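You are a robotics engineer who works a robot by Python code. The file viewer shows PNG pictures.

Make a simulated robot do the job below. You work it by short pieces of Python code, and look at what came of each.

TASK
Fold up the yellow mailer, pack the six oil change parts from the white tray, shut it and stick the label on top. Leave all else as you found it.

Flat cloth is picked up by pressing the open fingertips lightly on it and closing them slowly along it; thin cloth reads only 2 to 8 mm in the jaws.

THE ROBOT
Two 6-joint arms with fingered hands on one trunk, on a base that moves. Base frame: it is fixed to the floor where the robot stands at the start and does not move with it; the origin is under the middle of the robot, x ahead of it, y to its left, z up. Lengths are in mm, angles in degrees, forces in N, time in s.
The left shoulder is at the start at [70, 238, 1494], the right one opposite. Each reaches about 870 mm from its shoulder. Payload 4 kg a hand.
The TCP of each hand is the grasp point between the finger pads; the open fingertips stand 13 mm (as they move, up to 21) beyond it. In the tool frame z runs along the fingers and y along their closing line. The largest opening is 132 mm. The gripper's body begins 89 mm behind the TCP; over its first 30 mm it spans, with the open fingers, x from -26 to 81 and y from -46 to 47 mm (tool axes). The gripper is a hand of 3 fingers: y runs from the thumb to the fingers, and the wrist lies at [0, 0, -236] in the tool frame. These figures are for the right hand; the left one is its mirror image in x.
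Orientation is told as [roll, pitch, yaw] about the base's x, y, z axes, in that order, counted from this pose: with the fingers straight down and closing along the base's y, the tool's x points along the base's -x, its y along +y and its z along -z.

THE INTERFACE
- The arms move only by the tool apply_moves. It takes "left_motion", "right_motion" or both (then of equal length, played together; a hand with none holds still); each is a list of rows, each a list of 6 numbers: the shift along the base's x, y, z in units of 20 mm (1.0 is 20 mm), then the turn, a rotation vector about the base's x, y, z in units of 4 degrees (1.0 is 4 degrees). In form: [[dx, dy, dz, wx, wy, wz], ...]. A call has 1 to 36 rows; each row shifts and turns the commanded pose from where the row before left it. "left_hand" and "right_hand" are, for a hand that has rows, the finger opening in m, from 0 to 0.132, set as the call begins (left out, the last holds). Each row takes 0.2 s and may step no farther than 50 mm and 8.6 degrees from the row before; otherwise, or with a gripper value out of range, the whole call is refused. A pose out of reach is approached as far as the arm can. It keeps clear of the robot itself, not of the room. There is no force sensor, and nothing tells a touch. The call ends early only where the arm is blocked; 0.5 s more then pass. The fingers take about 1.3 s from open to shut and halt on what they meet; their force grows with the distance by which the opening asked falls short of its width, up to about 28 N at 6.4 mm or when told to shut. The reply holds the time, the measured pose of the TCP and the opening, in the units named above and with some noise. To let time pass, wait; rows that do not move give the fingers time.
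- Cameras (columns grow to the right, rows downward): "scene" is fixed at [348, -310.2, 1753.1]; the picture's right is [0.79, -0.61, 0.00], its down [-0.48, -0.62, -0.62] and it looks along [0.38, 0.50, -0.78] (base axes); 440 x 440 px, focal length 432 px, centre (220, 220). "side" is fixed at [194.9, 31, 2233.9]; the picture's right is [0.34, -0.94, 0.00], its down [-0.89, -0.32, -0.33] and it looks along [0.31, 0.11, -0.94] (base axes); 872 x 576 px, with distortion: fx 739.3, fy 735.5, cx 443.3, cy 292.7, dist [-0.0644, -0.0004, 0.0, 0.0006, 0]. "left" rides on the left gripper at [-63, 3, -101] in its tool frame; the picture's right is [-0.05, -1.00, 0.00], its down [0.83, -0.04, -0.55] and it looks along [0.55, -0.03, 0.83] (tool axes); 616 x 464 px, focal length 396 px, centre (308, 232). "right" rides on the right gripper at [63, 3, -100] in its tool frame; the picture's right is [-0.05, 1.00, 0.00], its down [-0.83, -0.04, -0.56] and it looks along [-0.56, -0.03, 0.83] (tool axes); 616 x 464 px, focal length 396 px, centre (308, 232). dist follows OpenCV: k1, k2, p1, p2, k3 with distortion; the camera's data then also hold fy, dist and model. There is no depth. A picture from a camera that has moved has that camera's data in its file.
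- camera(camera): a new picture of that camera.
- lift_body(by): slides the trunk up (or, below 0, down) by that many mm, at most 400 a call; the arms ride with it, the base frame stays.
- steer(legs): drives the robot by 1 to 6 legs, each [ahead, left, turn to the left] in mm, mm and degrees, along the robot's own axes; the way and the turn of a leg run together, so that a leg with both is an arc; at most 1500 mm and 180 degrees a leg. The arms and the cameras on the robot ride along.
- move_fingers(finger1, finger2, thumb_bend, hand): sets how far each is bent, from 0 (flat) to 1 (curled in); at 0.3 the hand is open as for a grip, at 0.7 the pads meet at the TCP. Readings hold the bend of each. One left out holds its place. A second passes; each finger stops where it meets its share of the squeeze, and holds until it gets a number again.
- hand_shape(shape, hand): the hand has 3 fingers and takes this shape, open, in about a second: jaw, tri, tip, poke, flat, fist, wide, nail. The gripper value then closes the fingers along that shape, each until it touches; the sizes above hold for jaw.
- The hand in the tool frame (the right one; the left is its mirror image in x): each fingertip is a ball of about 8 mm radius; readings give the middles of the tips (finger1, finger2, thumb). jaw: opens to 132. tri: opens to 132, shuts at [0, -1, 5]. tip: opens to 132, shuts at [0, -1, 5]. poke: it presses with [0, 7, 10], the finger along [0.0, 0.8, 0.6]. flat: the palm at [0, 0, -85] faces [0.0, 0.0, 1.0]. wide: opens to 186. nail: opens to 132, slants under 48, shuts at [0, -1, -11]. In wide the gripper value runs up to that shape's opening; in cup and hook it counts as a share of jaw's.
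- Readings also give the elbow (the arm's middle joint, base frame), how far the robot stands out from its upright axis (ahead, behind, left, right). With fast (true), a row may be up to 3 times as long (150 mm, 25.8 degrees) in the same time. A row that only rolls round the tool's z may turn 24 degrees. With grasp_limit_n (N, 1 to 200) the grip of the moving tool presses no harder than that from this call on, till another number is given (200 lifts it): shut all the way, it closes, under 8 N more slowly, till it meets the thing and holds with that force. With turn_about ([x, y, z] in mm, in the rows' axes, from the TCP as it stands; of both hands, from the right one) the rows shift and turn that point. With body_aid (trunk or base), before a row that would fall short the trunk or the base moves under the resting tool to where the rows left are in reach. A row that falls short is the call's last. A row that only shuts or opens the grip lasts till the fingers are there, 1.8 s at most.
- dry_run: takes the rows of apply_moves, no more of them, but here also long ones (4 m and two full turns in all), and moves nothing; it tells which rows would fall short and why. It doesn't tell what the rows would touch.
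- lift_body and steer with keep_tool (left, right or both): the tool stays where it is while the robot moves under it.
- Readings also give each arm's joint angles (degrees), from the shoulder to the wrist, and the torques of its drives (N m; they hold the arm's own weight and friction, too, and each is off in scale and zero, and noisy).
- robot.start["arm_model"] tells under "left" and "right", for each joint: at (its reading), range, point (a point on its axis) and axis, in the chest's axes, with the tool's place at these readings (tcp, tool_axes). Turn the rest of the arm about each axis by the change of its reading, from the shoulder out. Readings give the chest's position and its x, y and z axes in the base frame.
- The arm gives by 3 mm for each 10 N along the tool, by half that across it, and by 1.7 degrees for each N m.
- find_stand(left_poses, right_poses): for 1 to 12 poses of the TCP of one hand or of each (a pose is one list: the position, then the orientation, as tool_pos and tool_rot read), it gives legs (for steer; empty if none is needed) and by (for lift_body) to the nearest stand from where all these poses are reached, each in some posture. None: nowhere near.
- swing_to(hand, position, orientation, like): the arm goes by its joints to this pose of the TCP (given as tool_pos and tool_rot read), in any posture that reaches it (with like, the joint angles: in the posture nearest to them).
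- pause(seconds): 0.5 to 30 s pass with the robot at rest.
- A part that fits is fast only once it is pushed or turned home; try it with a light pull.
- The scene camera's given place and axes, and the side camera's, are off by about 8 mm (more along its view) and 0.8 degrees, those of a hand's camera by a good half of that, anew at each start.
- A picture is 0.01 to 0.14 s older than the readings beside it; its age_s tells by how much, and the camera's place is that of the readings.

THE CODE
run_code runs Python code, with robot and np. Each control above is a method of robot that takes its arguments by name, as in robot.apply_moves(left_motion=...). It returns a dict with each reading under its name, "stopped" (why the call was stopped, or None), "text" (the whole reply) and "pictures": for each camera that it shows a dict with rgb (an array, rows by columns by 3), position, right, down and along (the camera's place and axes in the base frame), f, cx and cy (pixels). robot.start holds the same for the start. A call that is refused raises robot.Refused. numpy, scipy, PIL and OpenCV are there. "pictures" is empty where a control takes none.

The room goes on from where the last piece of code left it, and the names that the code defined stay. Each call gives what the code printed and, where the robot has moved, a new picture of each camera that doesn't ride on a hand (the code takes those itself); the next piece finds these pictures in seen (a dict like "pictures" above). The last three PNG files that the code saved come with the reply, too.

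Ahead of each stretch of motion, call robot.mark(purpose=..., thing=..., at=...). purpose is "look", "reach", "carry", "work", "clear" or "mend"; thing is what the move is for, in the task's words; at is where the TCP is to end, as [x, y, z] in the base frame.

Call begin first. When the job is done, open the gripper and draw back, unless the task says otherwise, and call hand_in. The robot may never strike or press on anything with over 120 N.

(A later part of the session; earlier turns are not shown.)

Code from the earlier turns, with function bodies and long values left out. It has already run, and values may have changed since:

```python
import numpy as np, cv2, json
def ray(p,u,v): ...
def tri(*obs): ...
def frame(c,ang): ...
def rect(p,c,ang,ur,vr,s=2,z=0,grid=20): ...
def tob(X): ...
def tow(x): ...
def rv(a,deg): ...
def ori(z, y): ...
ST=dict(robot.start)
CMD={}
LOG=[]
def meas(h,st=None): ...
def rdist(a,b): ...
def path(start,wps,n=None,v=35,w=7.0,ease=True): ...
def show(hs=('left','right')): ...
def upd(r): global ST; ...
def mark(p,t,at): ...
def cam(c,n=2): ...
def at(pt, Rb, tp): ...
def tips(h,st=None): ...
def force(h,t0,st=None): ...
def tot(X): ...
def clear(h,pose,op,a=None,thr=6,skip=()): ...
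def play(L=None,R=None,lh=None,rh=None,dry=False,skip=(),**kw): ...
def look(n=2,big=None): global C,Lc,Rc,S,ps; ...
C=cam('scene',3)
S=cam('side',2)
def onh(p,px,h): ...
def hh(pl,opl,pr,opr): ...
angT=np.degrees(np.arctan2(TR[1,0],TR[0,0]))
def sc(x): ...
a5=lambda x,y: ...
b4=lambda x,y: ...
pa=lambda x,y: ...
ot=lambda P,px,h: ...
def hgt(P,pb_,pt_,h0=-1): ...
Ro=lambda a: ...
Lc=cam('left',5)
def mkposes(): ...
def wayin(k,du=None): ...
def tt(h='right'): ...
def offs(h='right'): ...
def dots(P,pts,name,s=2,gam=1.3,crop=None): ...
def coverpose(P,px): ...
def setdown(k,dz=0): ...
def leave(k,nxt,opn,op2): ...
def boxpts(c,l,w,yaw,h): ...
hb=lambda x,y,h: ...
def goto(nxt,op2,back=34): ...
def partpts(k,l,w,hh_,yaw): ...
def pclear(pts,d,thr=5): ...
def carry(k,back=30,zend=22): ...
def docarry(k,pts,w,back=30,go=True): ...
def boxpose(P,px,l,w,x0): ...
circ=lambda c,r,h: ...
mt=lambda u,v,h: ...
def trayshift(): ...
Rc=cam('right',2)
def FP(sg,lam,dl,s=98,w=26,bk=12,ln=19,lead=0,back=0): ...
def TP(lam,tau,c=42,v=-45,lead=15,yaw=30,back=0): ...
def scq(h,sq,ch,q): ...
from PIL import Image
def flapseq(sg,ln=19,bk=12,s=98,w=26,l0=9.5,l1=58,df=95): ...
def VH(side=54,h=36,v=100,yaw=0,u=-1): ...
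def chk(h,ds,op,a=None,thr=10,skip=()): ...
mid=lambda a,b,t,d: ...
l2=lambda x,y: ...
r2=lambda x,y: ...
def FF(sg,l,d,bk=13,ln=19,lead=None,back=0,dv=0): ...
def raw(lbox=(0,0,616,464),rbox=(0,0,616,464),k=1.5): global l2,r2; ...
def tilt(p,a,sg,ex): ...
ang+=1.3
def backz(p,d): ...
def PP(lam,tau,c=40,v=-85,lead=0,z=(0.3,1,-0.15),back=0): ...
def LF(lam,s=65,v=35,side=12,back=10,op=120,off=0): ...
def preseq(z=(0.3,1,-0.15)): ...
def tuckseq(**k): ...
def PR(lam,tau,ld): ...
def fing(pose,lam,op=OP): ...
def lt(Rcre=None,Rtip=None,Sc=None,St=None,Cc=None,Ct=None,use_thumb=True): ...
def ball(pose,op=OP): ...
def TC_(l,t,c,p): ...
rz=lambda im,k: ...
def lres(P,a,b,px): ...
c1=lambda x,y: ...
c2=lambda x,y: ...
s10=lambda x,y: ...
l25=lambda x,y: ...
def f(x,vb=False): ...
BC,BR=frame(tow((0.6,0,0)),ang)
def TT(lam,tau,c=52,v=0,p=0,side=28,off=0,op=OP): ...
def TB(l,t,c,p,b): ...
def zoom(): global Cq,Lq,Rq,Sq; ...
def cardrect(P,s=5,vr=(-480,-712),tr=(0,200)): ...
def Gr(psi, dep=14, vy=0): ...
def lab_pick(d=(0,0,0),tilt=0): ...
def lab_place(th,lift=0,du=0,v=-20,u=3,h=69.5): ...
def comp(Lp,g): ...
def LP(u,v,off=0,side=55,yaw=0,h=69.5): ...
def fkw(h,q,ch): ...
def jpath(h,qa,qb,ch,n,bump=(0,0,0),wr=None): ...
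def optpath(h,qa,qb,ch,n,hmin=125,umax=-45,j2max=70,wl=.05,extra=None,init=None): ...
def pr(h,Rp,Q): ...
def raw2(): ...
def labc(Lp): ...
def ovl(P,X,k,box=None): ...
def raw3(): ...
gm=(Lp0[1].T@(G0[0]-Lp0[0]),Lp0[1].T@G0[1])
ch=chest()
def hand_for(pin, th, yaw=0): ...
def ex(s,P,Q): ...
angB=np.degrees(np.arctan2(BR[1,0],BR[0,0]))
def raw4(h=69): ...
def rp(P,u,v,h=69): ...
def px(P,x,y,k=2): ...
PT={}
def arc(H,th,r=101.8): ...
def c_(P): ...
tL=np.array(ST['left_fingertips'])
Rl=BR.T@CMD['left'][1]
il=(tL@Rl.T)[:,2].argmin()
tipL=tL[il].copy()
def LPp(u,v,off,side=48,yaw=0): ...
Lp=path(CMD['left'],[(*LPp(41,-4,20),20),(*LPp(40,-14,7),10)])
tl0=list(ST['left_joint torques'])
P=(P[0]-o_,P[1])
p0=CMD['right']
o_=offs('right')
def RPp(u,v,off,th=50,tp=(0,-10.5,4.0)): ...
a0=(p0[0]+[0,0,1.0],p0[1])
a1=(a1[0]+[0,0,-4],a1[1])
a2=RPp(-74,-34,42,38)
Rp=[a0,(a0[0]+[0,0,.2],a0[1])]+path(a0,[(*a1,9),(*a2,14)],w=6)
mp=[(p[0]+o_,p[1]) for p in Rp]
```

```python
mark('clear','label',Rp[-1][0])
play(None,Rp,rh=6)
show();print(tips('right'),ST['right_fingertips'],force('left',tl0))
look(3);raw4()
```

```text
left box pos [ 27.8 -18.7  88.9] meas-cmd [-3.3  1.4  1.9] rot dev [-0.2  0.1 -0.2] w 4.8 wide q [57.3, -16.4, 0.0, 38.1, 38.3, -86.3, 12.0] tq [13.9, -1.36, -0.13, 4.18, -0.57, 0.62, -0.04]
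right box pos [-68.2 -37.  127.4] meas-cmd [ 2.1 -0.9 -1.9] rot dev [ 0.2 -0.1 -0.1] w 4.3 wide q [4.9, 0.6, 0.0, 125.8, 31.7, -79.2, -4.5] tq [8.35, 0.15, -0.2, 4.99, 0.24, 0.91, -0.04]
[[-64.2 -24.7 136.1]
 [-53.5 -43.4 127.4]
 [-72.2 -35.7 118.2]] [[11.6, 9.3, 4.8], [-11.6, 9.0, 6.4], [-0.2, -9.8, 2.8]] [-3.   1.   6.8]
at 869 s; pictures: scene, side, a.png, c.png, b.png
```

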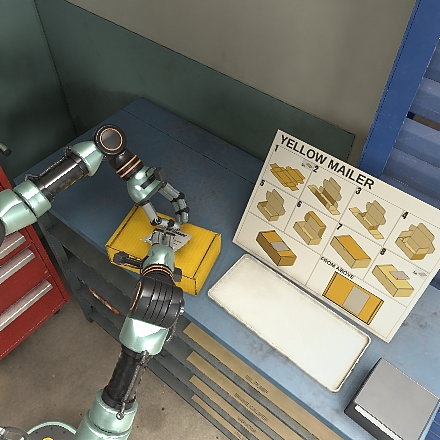

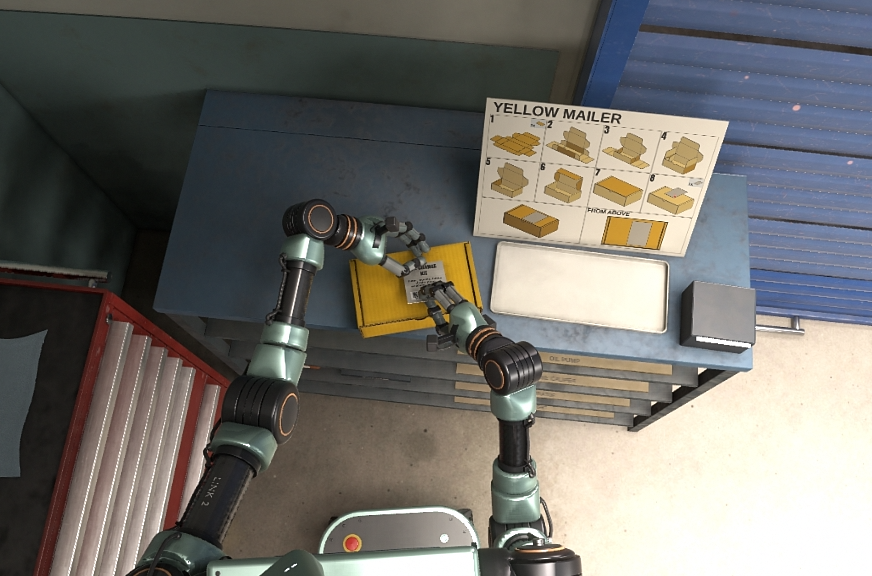

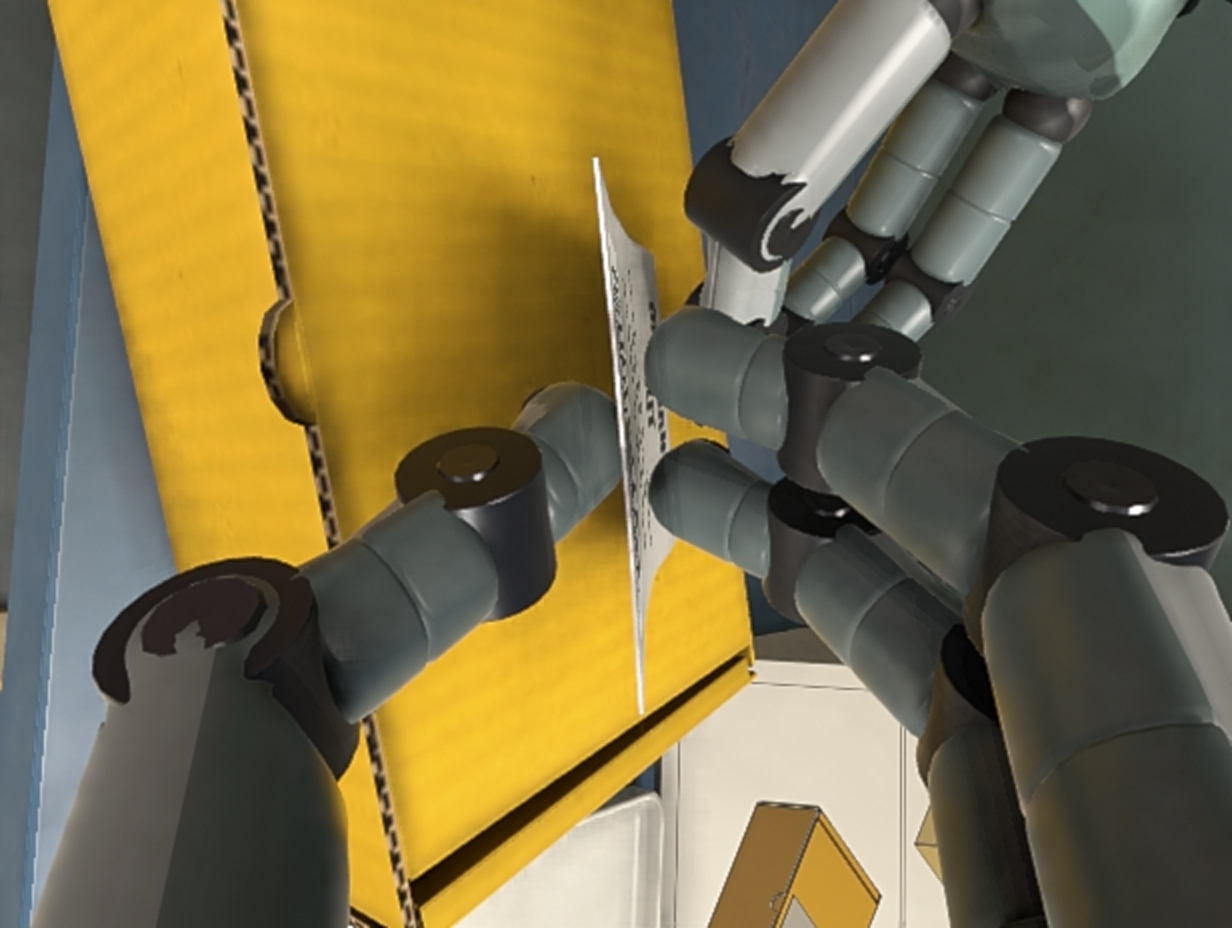

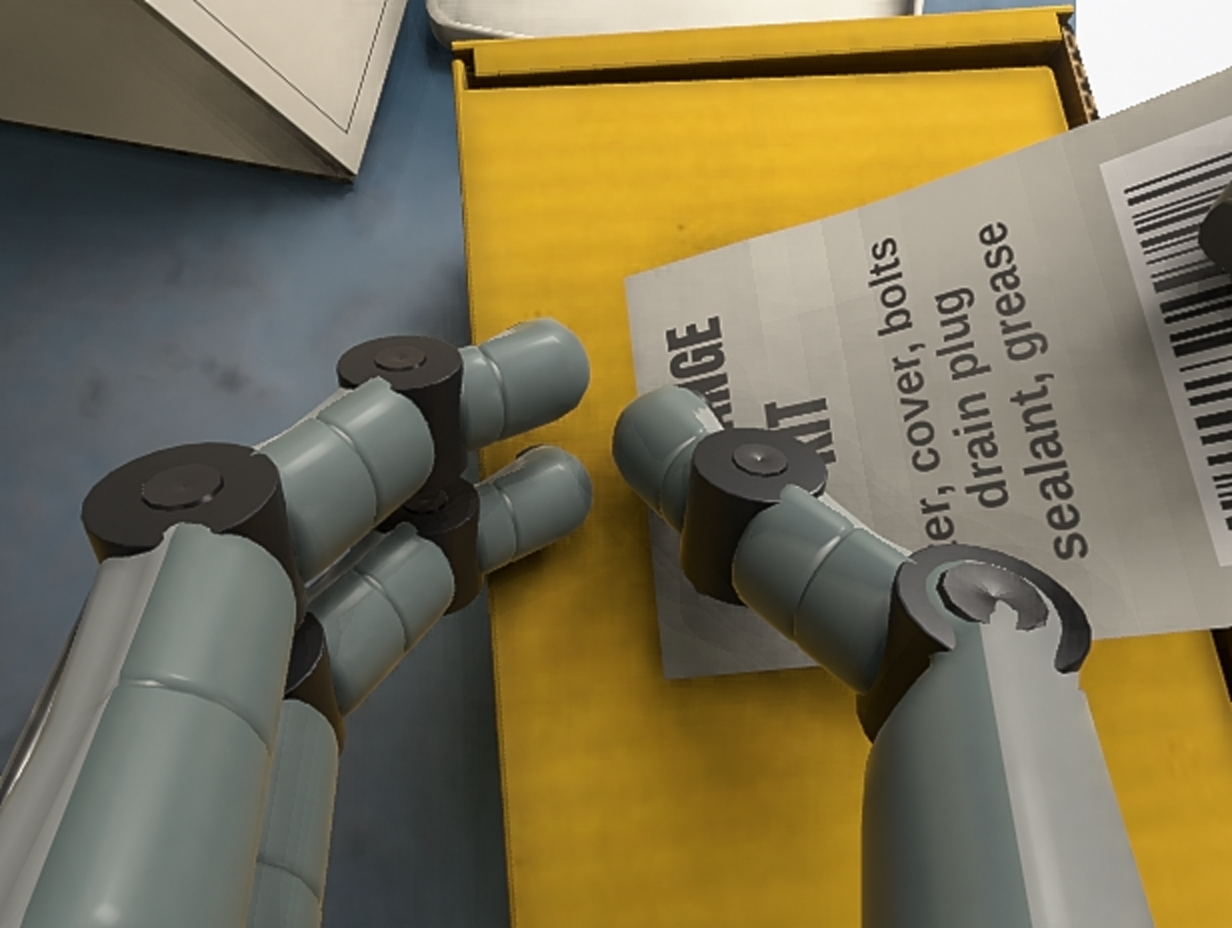

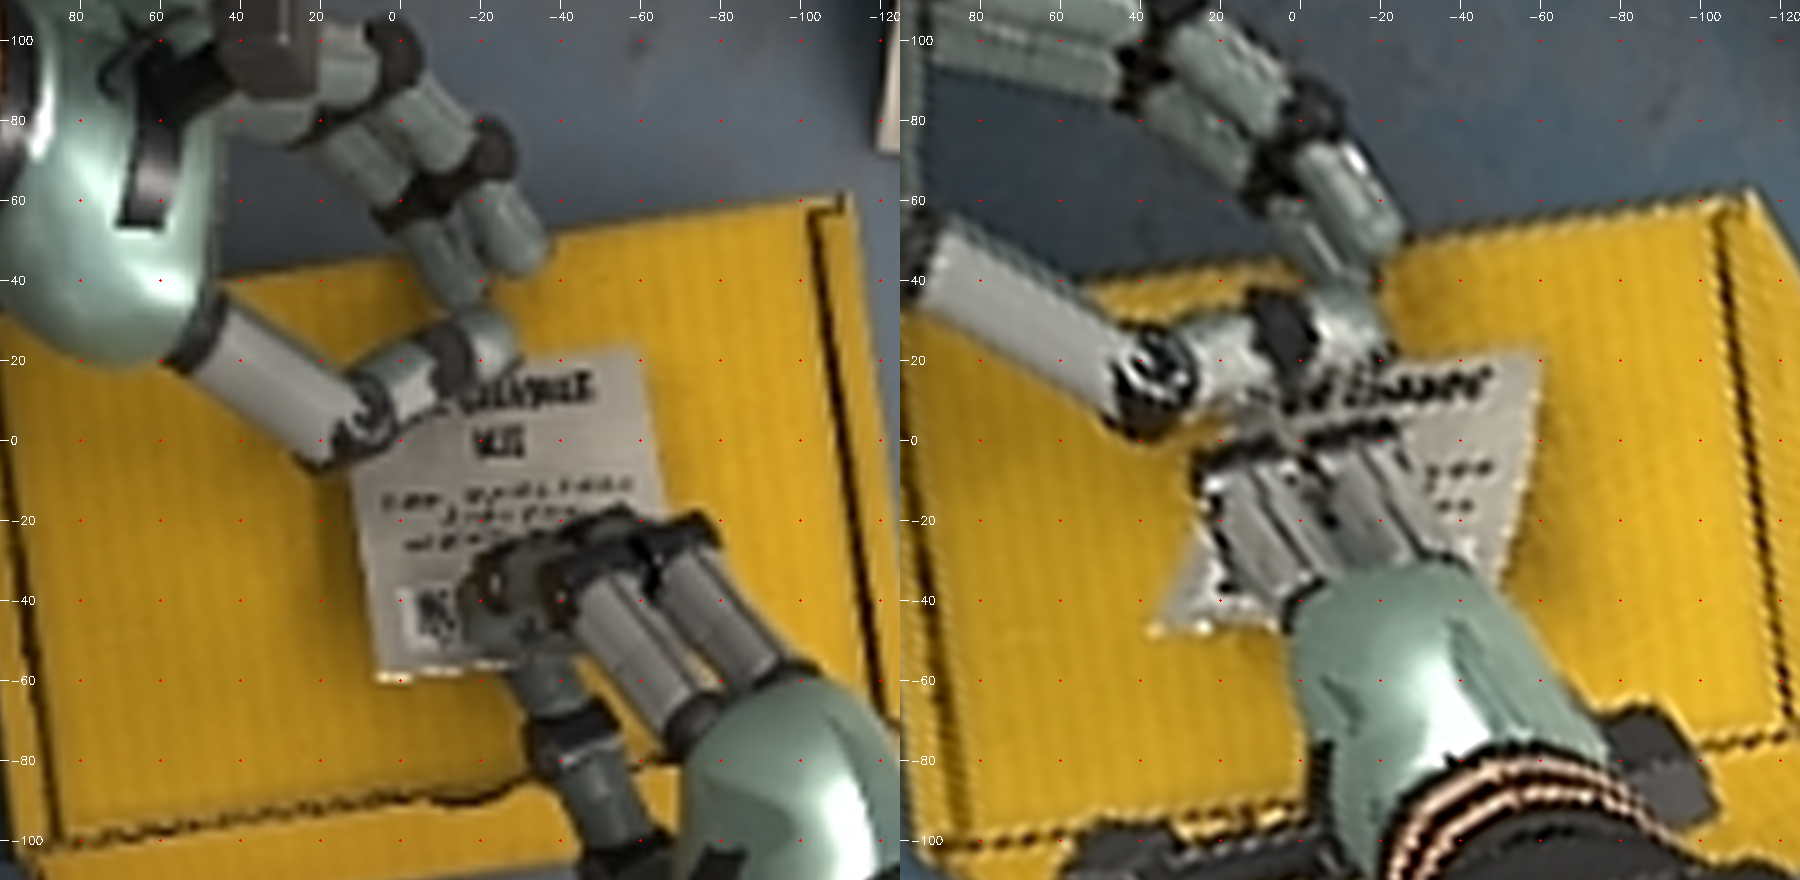

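```python
BC_old,BR_old,angB_old=BC.copy(),BR.copy(),angB
def setbox(du,dv,da):
    global BC,BR,angB,ang
    angB=angB+da;ang=angB;BC,BR=frame(tow((du,dv,0)),angB)
print([n for n in ('ang','ANG','angB') if n in globals()],ang)
setbox(-22.9,-6.5,8.2)
def lidov(im,s,ur,vr):
    im=im.copy();f=lambda u,v:(int(round((vr[1]-v)*s)),int(round((ur[1]-u)*s)))
    for a,b in(((69,113.5),(69,-116.5)),((-65.5,113.5),(-65.5,-116.5)),((69,102),(-65.5,102)),((69,-106.3),(-65.5,-106.3))):cv2.line(im,f(*a),f(*b),(255,0,0),1)
    return im
def top(h=69,s=4):
    ur,vr=(-95,95),(-125,125)
    return np.hstack([lidov(rect(P,BC,angB,ur,vr,s,h),s,ur,vr) for P in(S,C)])
Image.fromarray(top()).save('a.png')
Image.fromarray(lidov(rect(Lc,BC,angB,(-95,95),(-125,125),4,69),4,(-95,95),(-125,125))).save('b.png')
Image.fromarray(rz(Rc['rgb'][130:330,220:420],6)).save('c.png')
print(tot(BC),angB-angT,tips('right'),tips('left'))
```

```text
['ang', 'angB'] 21.25538982027378
[ -94.3 -181.2   -0. ] 15.826756604750429 [[-43.4 -12.1 136.1]
 [-35.5 -32.2 127.4]
 [-53.  -21.8 118.2]] [[ 57.1 -33.   94.9]
 [ 57.1 -16.8  76.4]
 [ 37.1 -20.9  86.2]]
at 869 s; pictures: a.png, b.png, c.png
```

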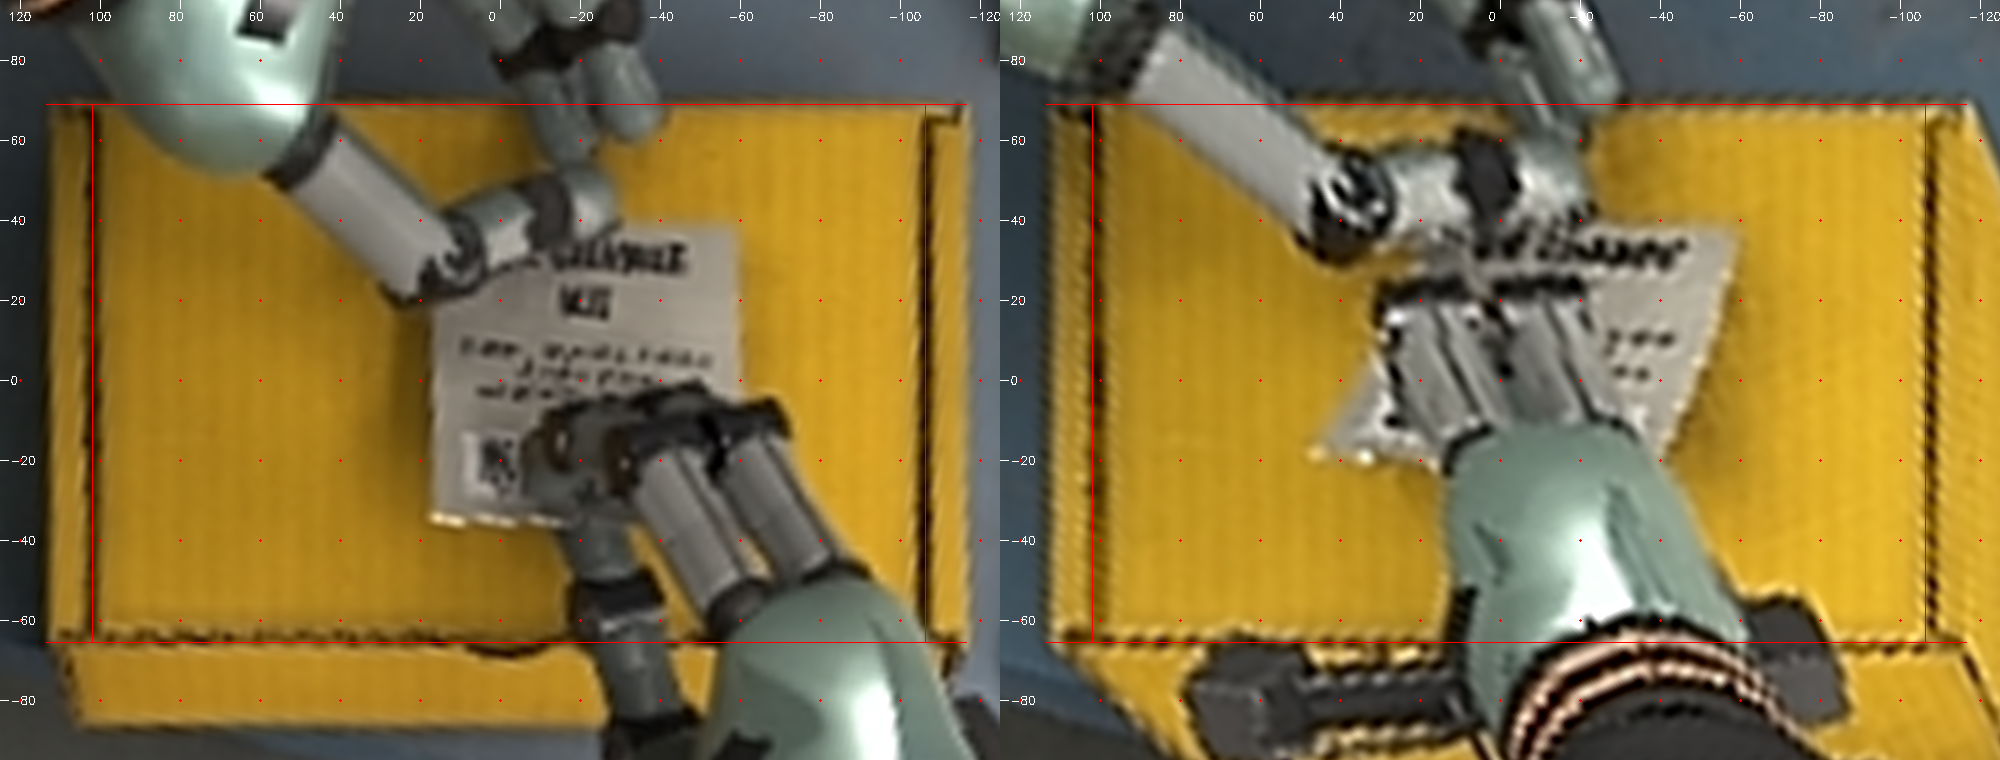

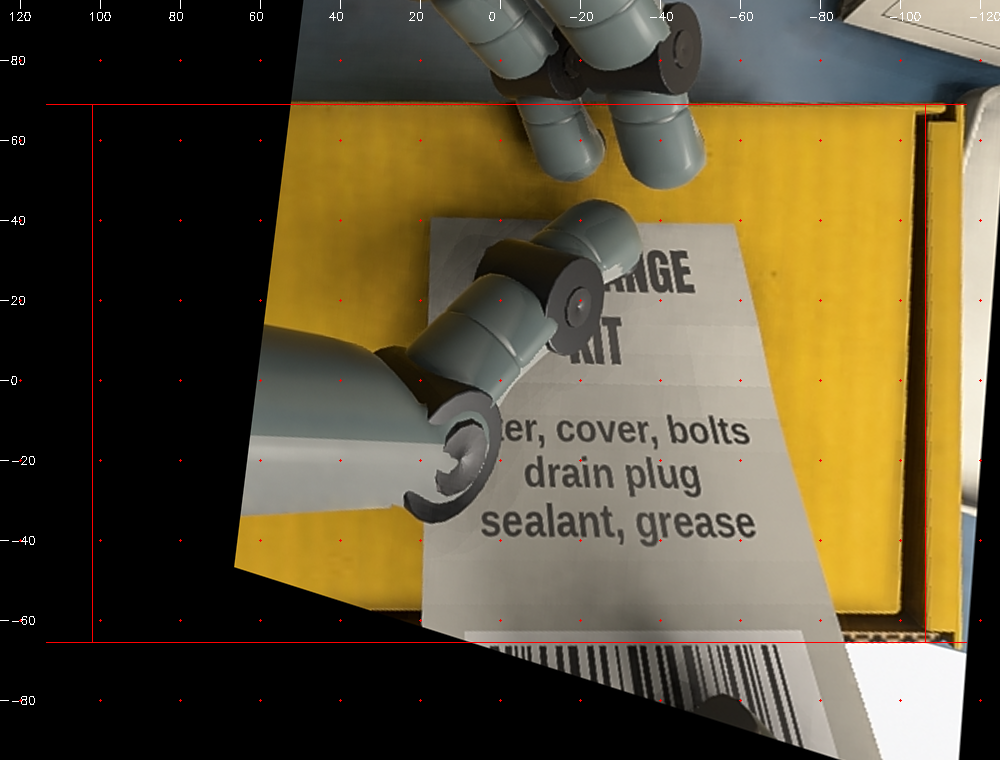

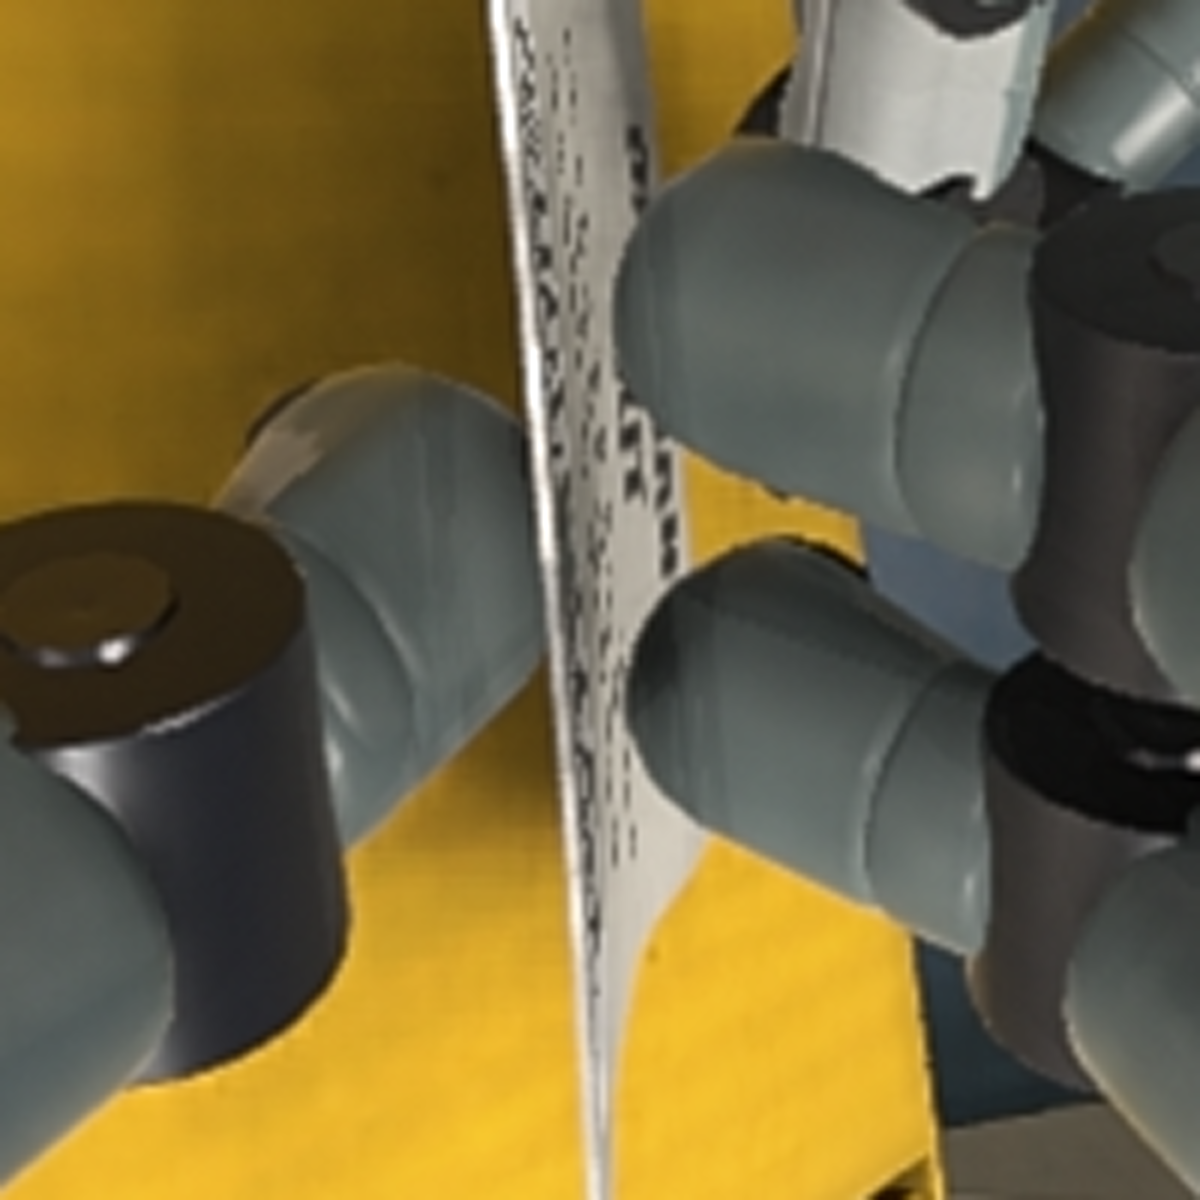

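```python
NL,r_=tri(px(Rc,596,157),rp(S,-34.5,17.3),rp(C,-18,47.5));print(tob(NL),r_)
o,d=ray(Rc,*px(Rc,642,712)[1:]);ts=np.linspace(80,140,601);Xs=o+ts[:,None]*d/np.linalg.norm(d);e=np.abs(np.linalg.norm(Xs-NL,axis=1)-76.5);NR=Xs[e.argmin()];print(tob(NR),e.min())
FLc=tow((40.5,17.5,69.5));FRc=tow((39,-58.7,69.5))
# near edge perpendicular to the long edge
k=np.abs((Xs-NL)@(FLc-NL)/np.linalg.norm(FLc-NL)).argmin();NR2=Xs[k];print(tob(NR2),np.linalg.norm(NR2-NL),np.linalg.norm(FLc-NL))
dl=(FLc-NL)/np.linalg.norm(FLc-NL)
for t_ in tips('right'):print((tow(t_)-NL)@dl)
print(ST['right_bend'],[ (l.get('right_width'),l.get('right_bend')) for l in LOG[-6:]])
```

```text
[-54.8  17.4 130.5] [np.float64(0.1858855301060441), np.float64(0.10137604862007672), np.float64(0.2468202730645053)]
[-58.1 -59.  127.3] 0.0005727948255866977
[-57.2 -59.6 126.6] 77.04983993003994 113.09505023687312
6.444812068942893
17.755443023751383
8.087932601660544
[0.7, 0.69, 0.68] [(0.0, [0.71, 0.71, 0.7]), (0.0, [0.71, 0.71, 0.7]), (0.0, [0.71, 0.71, 0.71]), (0.0, [0.71, 0.71, 0.71]), (0.0, [0.71, 0.71, 0.71]), (4.3, [0.7, 0.69, 0.68])]
at 869 s; pictures: none, as the robot has not moved
```

```python
# neutral plane of the pinch, from the hover measurement
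Rh=[l for l in LOG if 'right_tool_pos' in l and abs(l['time_s']-861)<.8][-1];ph,Rhh=meas('right',Rh)
e1=Rhh.T@(PT['BL']-PT['NL']);e2=Rhh.T@(PT['NL']-PT['NR']);nn=np.cross(e1,e2);nn/=np.linalg.norm(nn);print('normal in tool',nn)
def grasp(psi):
    z=np.array([0,0,1.]);z=z-nn*(z@nn);z/=np.linalg.norm(z);x=rv(nn,-psi)@z;return np.array([x,np.cross(nn,x),nn])  # tool axes in strip frame
Rg=grasp(26);PINT=np.array([0,.2,4.0])
def hand2(pin,ths,yaw=0):return at(pin,rv((0,0,1),yaw)@rv((0,1,0),ths)@Rg,PINT)
pm,Rm=meas('right');print('pinch now',tob(pm+Rm@PINT))
mid_=(NL+NR2)/2;dl_=rv(BR[:,1],28)@BR[:,0];tgt=tob(mid_+dl_*14);print(tgt)
for ths in(36,40,44):print(ths,rdist(hand2(tgt,ths)[1],Rm))
P=hand2(tgt,40);o_=offs('right');print('thumb',tob(P[0]+P[1]@[0,-9.8,2.8]),tips('right')[2])
Rp=path(CMD['right'],[(P[0]-o_,P[1])],n=6,v=4)
pl=CMD['left'];lw=[(pl[0]+BR@np.array([0,0,10.]),pl[1],6),(pl[0]+BR@np.array([2,18,30.]),pl[1],16),(pl[0]+BR@np.array([2,62,36.]),pl[1],20)]
Lp=path(pl,lw);print(len(Lp));chk('left',Lp,4,thr=3)
print(scq('right',Rp,ch,np.array(ST['right_joint angles']))[0],scq('left',Lp,ch,np.array(ST['left_joint angles']))[0])
```

```text
normal in tool [-0.1  1.   0.1]
pinch now [-46.1 -22.  125.5]
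[-43.6 -21.1 121.9]
36 10.267249307961052
40 7.3261270483689085
44 5.82241250151055
thumb [-49.9 -21.7 114.1] [-53.  -21.8 118.2]
7
left [(0, ['Bk:Btip 3', 'lid:Btip 0'])]
[10, 10, 10, 10, 10, 10] [3, 3, 4, 4, 6, 7, 8]
at 869 s; pictures: none, as the robot has not moved
```

```python
mark('mend','label',P[0])
play(Lp,Rp)
print(tips('right'));R1=cam('right',2)
play(None,[CMD['right']],rh=0)
upd(robot.pause(seconds=.5))
show();print(tips('right'),ST['right_fingertips'])
look(3)
def raw5():
    Image.fromarray(rz(Rc['rgb'],2)).save('a.png');Image.fromarray(rz(Lc['rgb'],2)).save('c.png');Image.fromarray(top()).save('b.png')
raw5()
```

```text
[[-42.3 -10.9 131.3]
 [-32.7 -31.1 124.9]
 [-49.9 -22.6 113.6]]
left box pos [ 54.4  41.8 122. ] meas-cmd [ 0.9  0.9 -1. ] rot dev [ 0.   0.3 -0.2] w 4.8 wide q [53.7, -11.2, 0.0, 52.0, 41.5, -97.2, 15.5] tq [16.99, -2.05, -0.13, 6.38, 0.61, 0.1, -0.02]
right box pos [-47.2 -23.3 123.1] meas-cmd [ 1.4 -1.7 -2.6] rot dev [ 0.1  0.1 -0.1] w 0.2 wide q [3.5, 1.0, 0.0, 125.6, 32.7, -76.1, -12.3] tq [7.68, -0.4, -0.12, 5.02, 0.2, 0.83, -0.02]
[[-46.3 -10.4 128.2]
 [-36.5 -32.1 121.6]
 [-49.3 -22.6 114.9]] [[12.5, 4.9, 3.8], [-12.2, 4.5, 5.0], [-0.4, -8.0, 2.8]]
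at 873 s; pictures: scene, side, a.png, c.png, b.png
```

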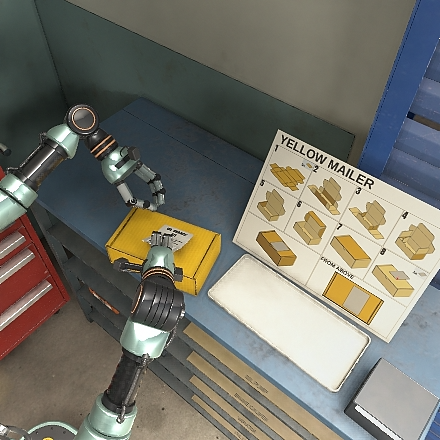

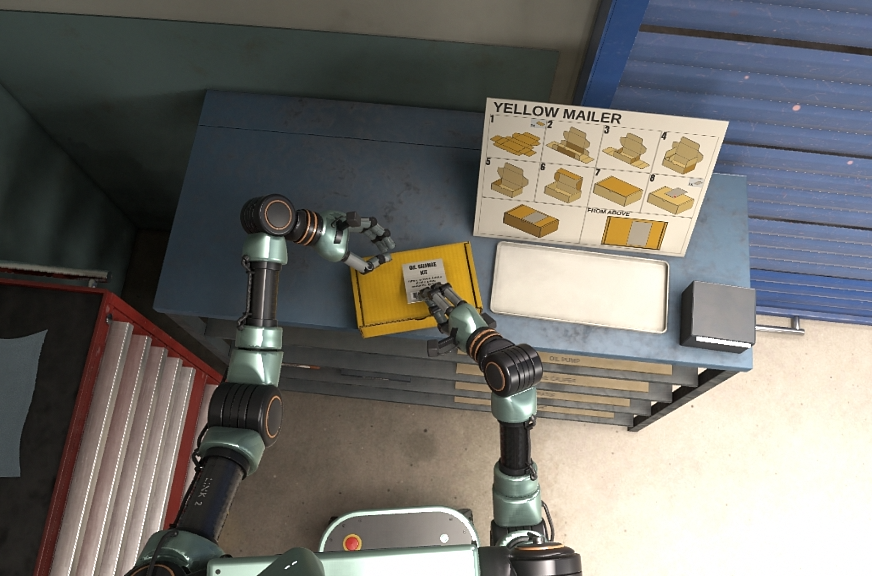

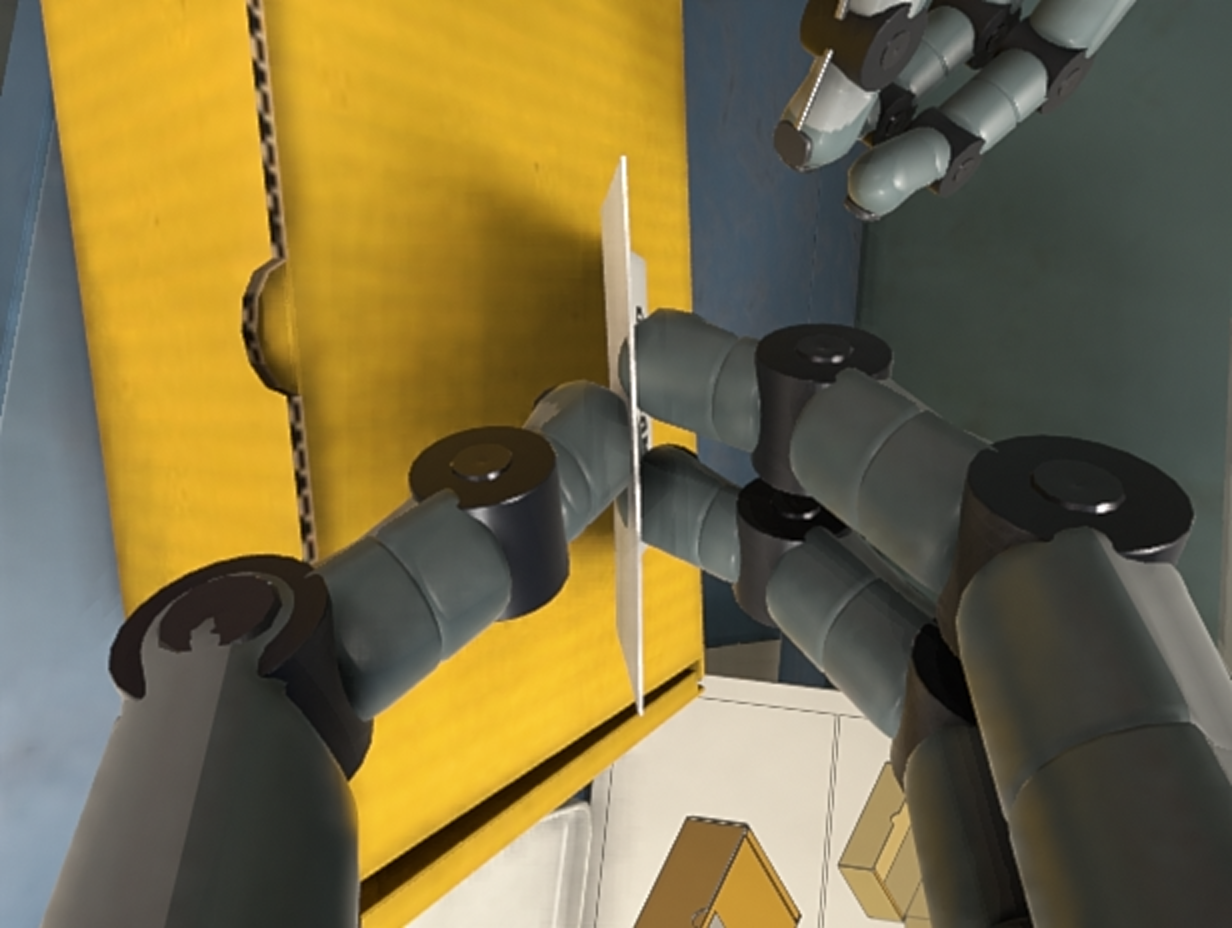

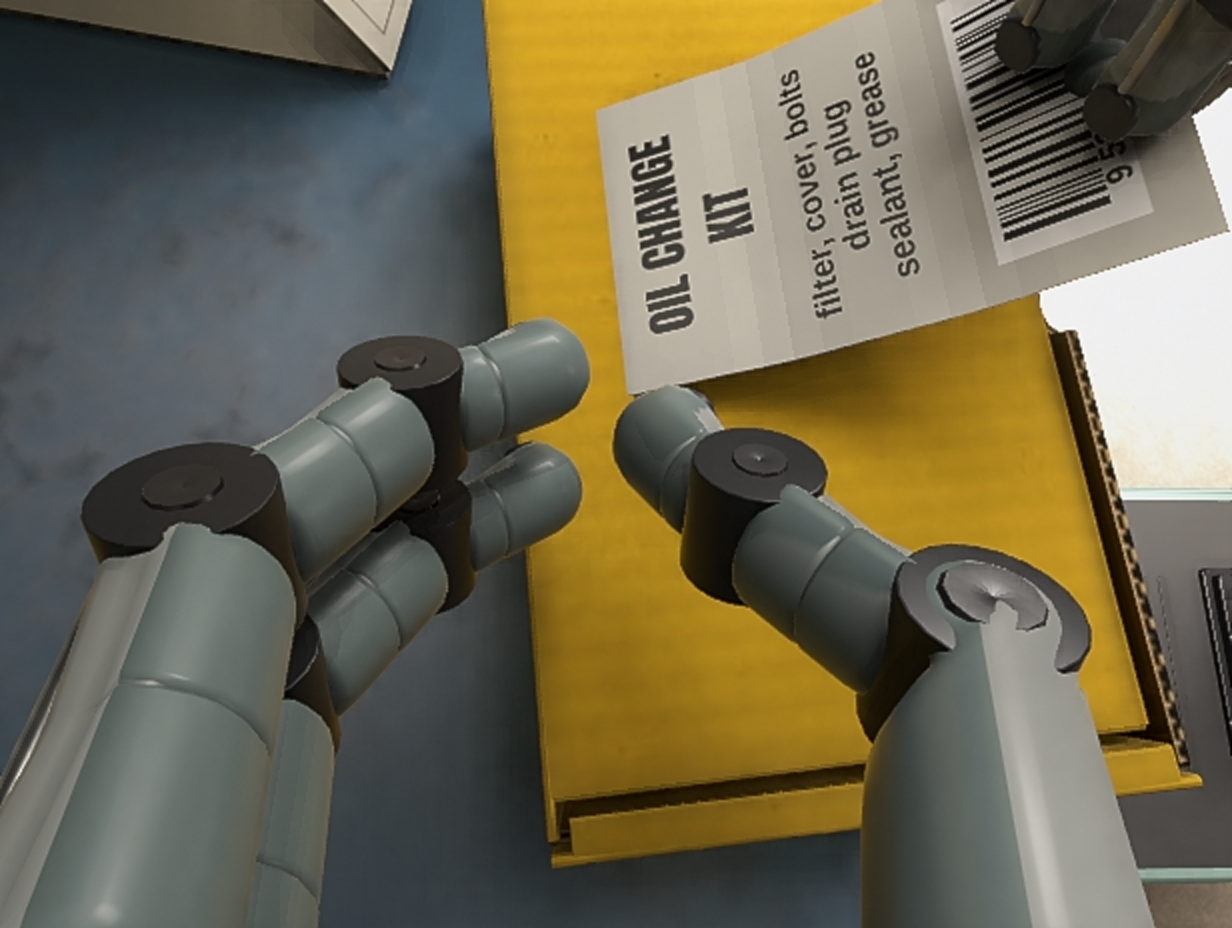

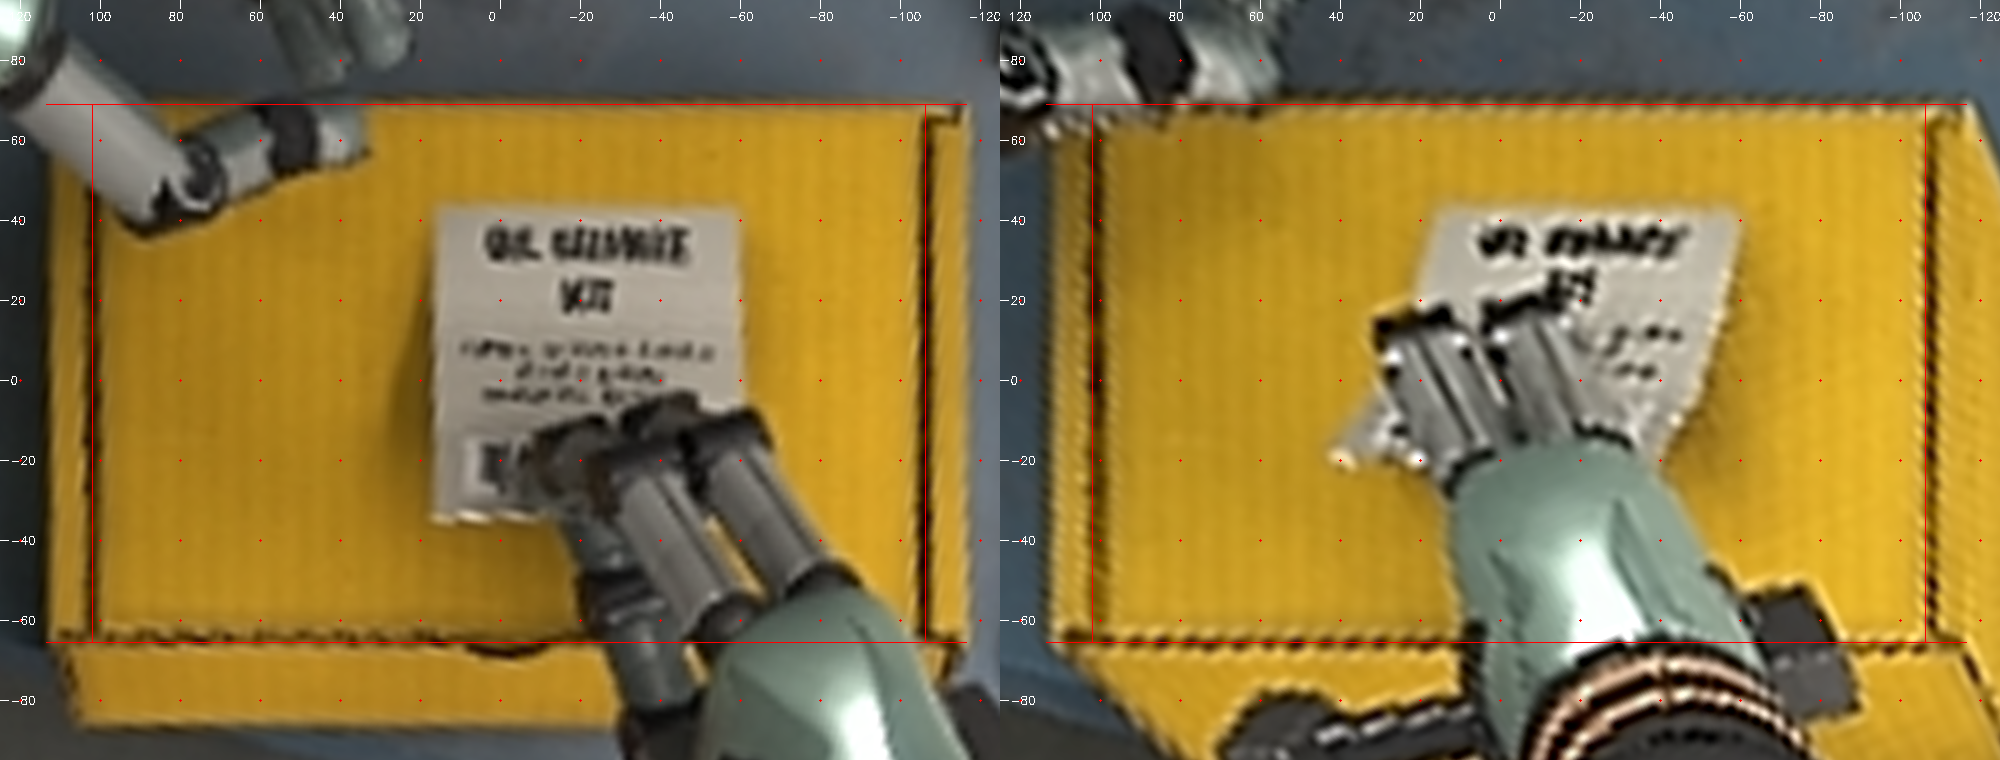

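```python
pm,Rm=meas('right');pin=tob(pm+Rm@PINT);print(pin)
o_=offs('right');P=hand2((-37.0,pin[1]+.8,69.5+29),39)
print(clear('right',P,.5,thr=25),scq('right',[P],ch,np.array(ST['right_joint angles'])))
Pm=hand2((-38.5,pin[1]+.4,69.5+42),36)
Rp=path(CMD['right'],[(Pm[0]-o_,Pm[1]),(P[0]-o_,P[1])],v=5,w=3)
mark('mend','label',P[0])
play(None,Rp)
show(('right',));pm,Rm=meas('right');print(tob(pm+Rm@PINT),tips('right'),ST['right_fingertips'])
look(3);raw5()
```

```text
[-44.1 -21.6 121.3]
['F:T1 17', 'lid:T1 18', 'tuck:T1 18'] ([10], array([[  2.,  -0.,   0., 122.,  33., -71., -17.]]))
right box pos [-42.  -20.  101.9] meas-cmd [-0.4  0.9 -0.9] rot dev [-0.1 -0.1  0.1] w 0.2 wide q [1.4, 0.0, 0.0, 122.4, 33.0, -71.0, -16.7] tq [7.8, -0.92, 0.04, 5.17, 0.18, 0.76, 0.01]
[-38.8 -18.2 100.2] [[-41.2  -7.  107. ]
 [-31.2 -28.7 100.7]
 [-43.9 -19.2  93.7]] [[12.5, 4.9, 3.8], [-12.2, 4.5, 5.0], [-0.4, -8.0, 2.8]]
at 875 s; pictures: scene, side, a.png, c.png, b.png
```

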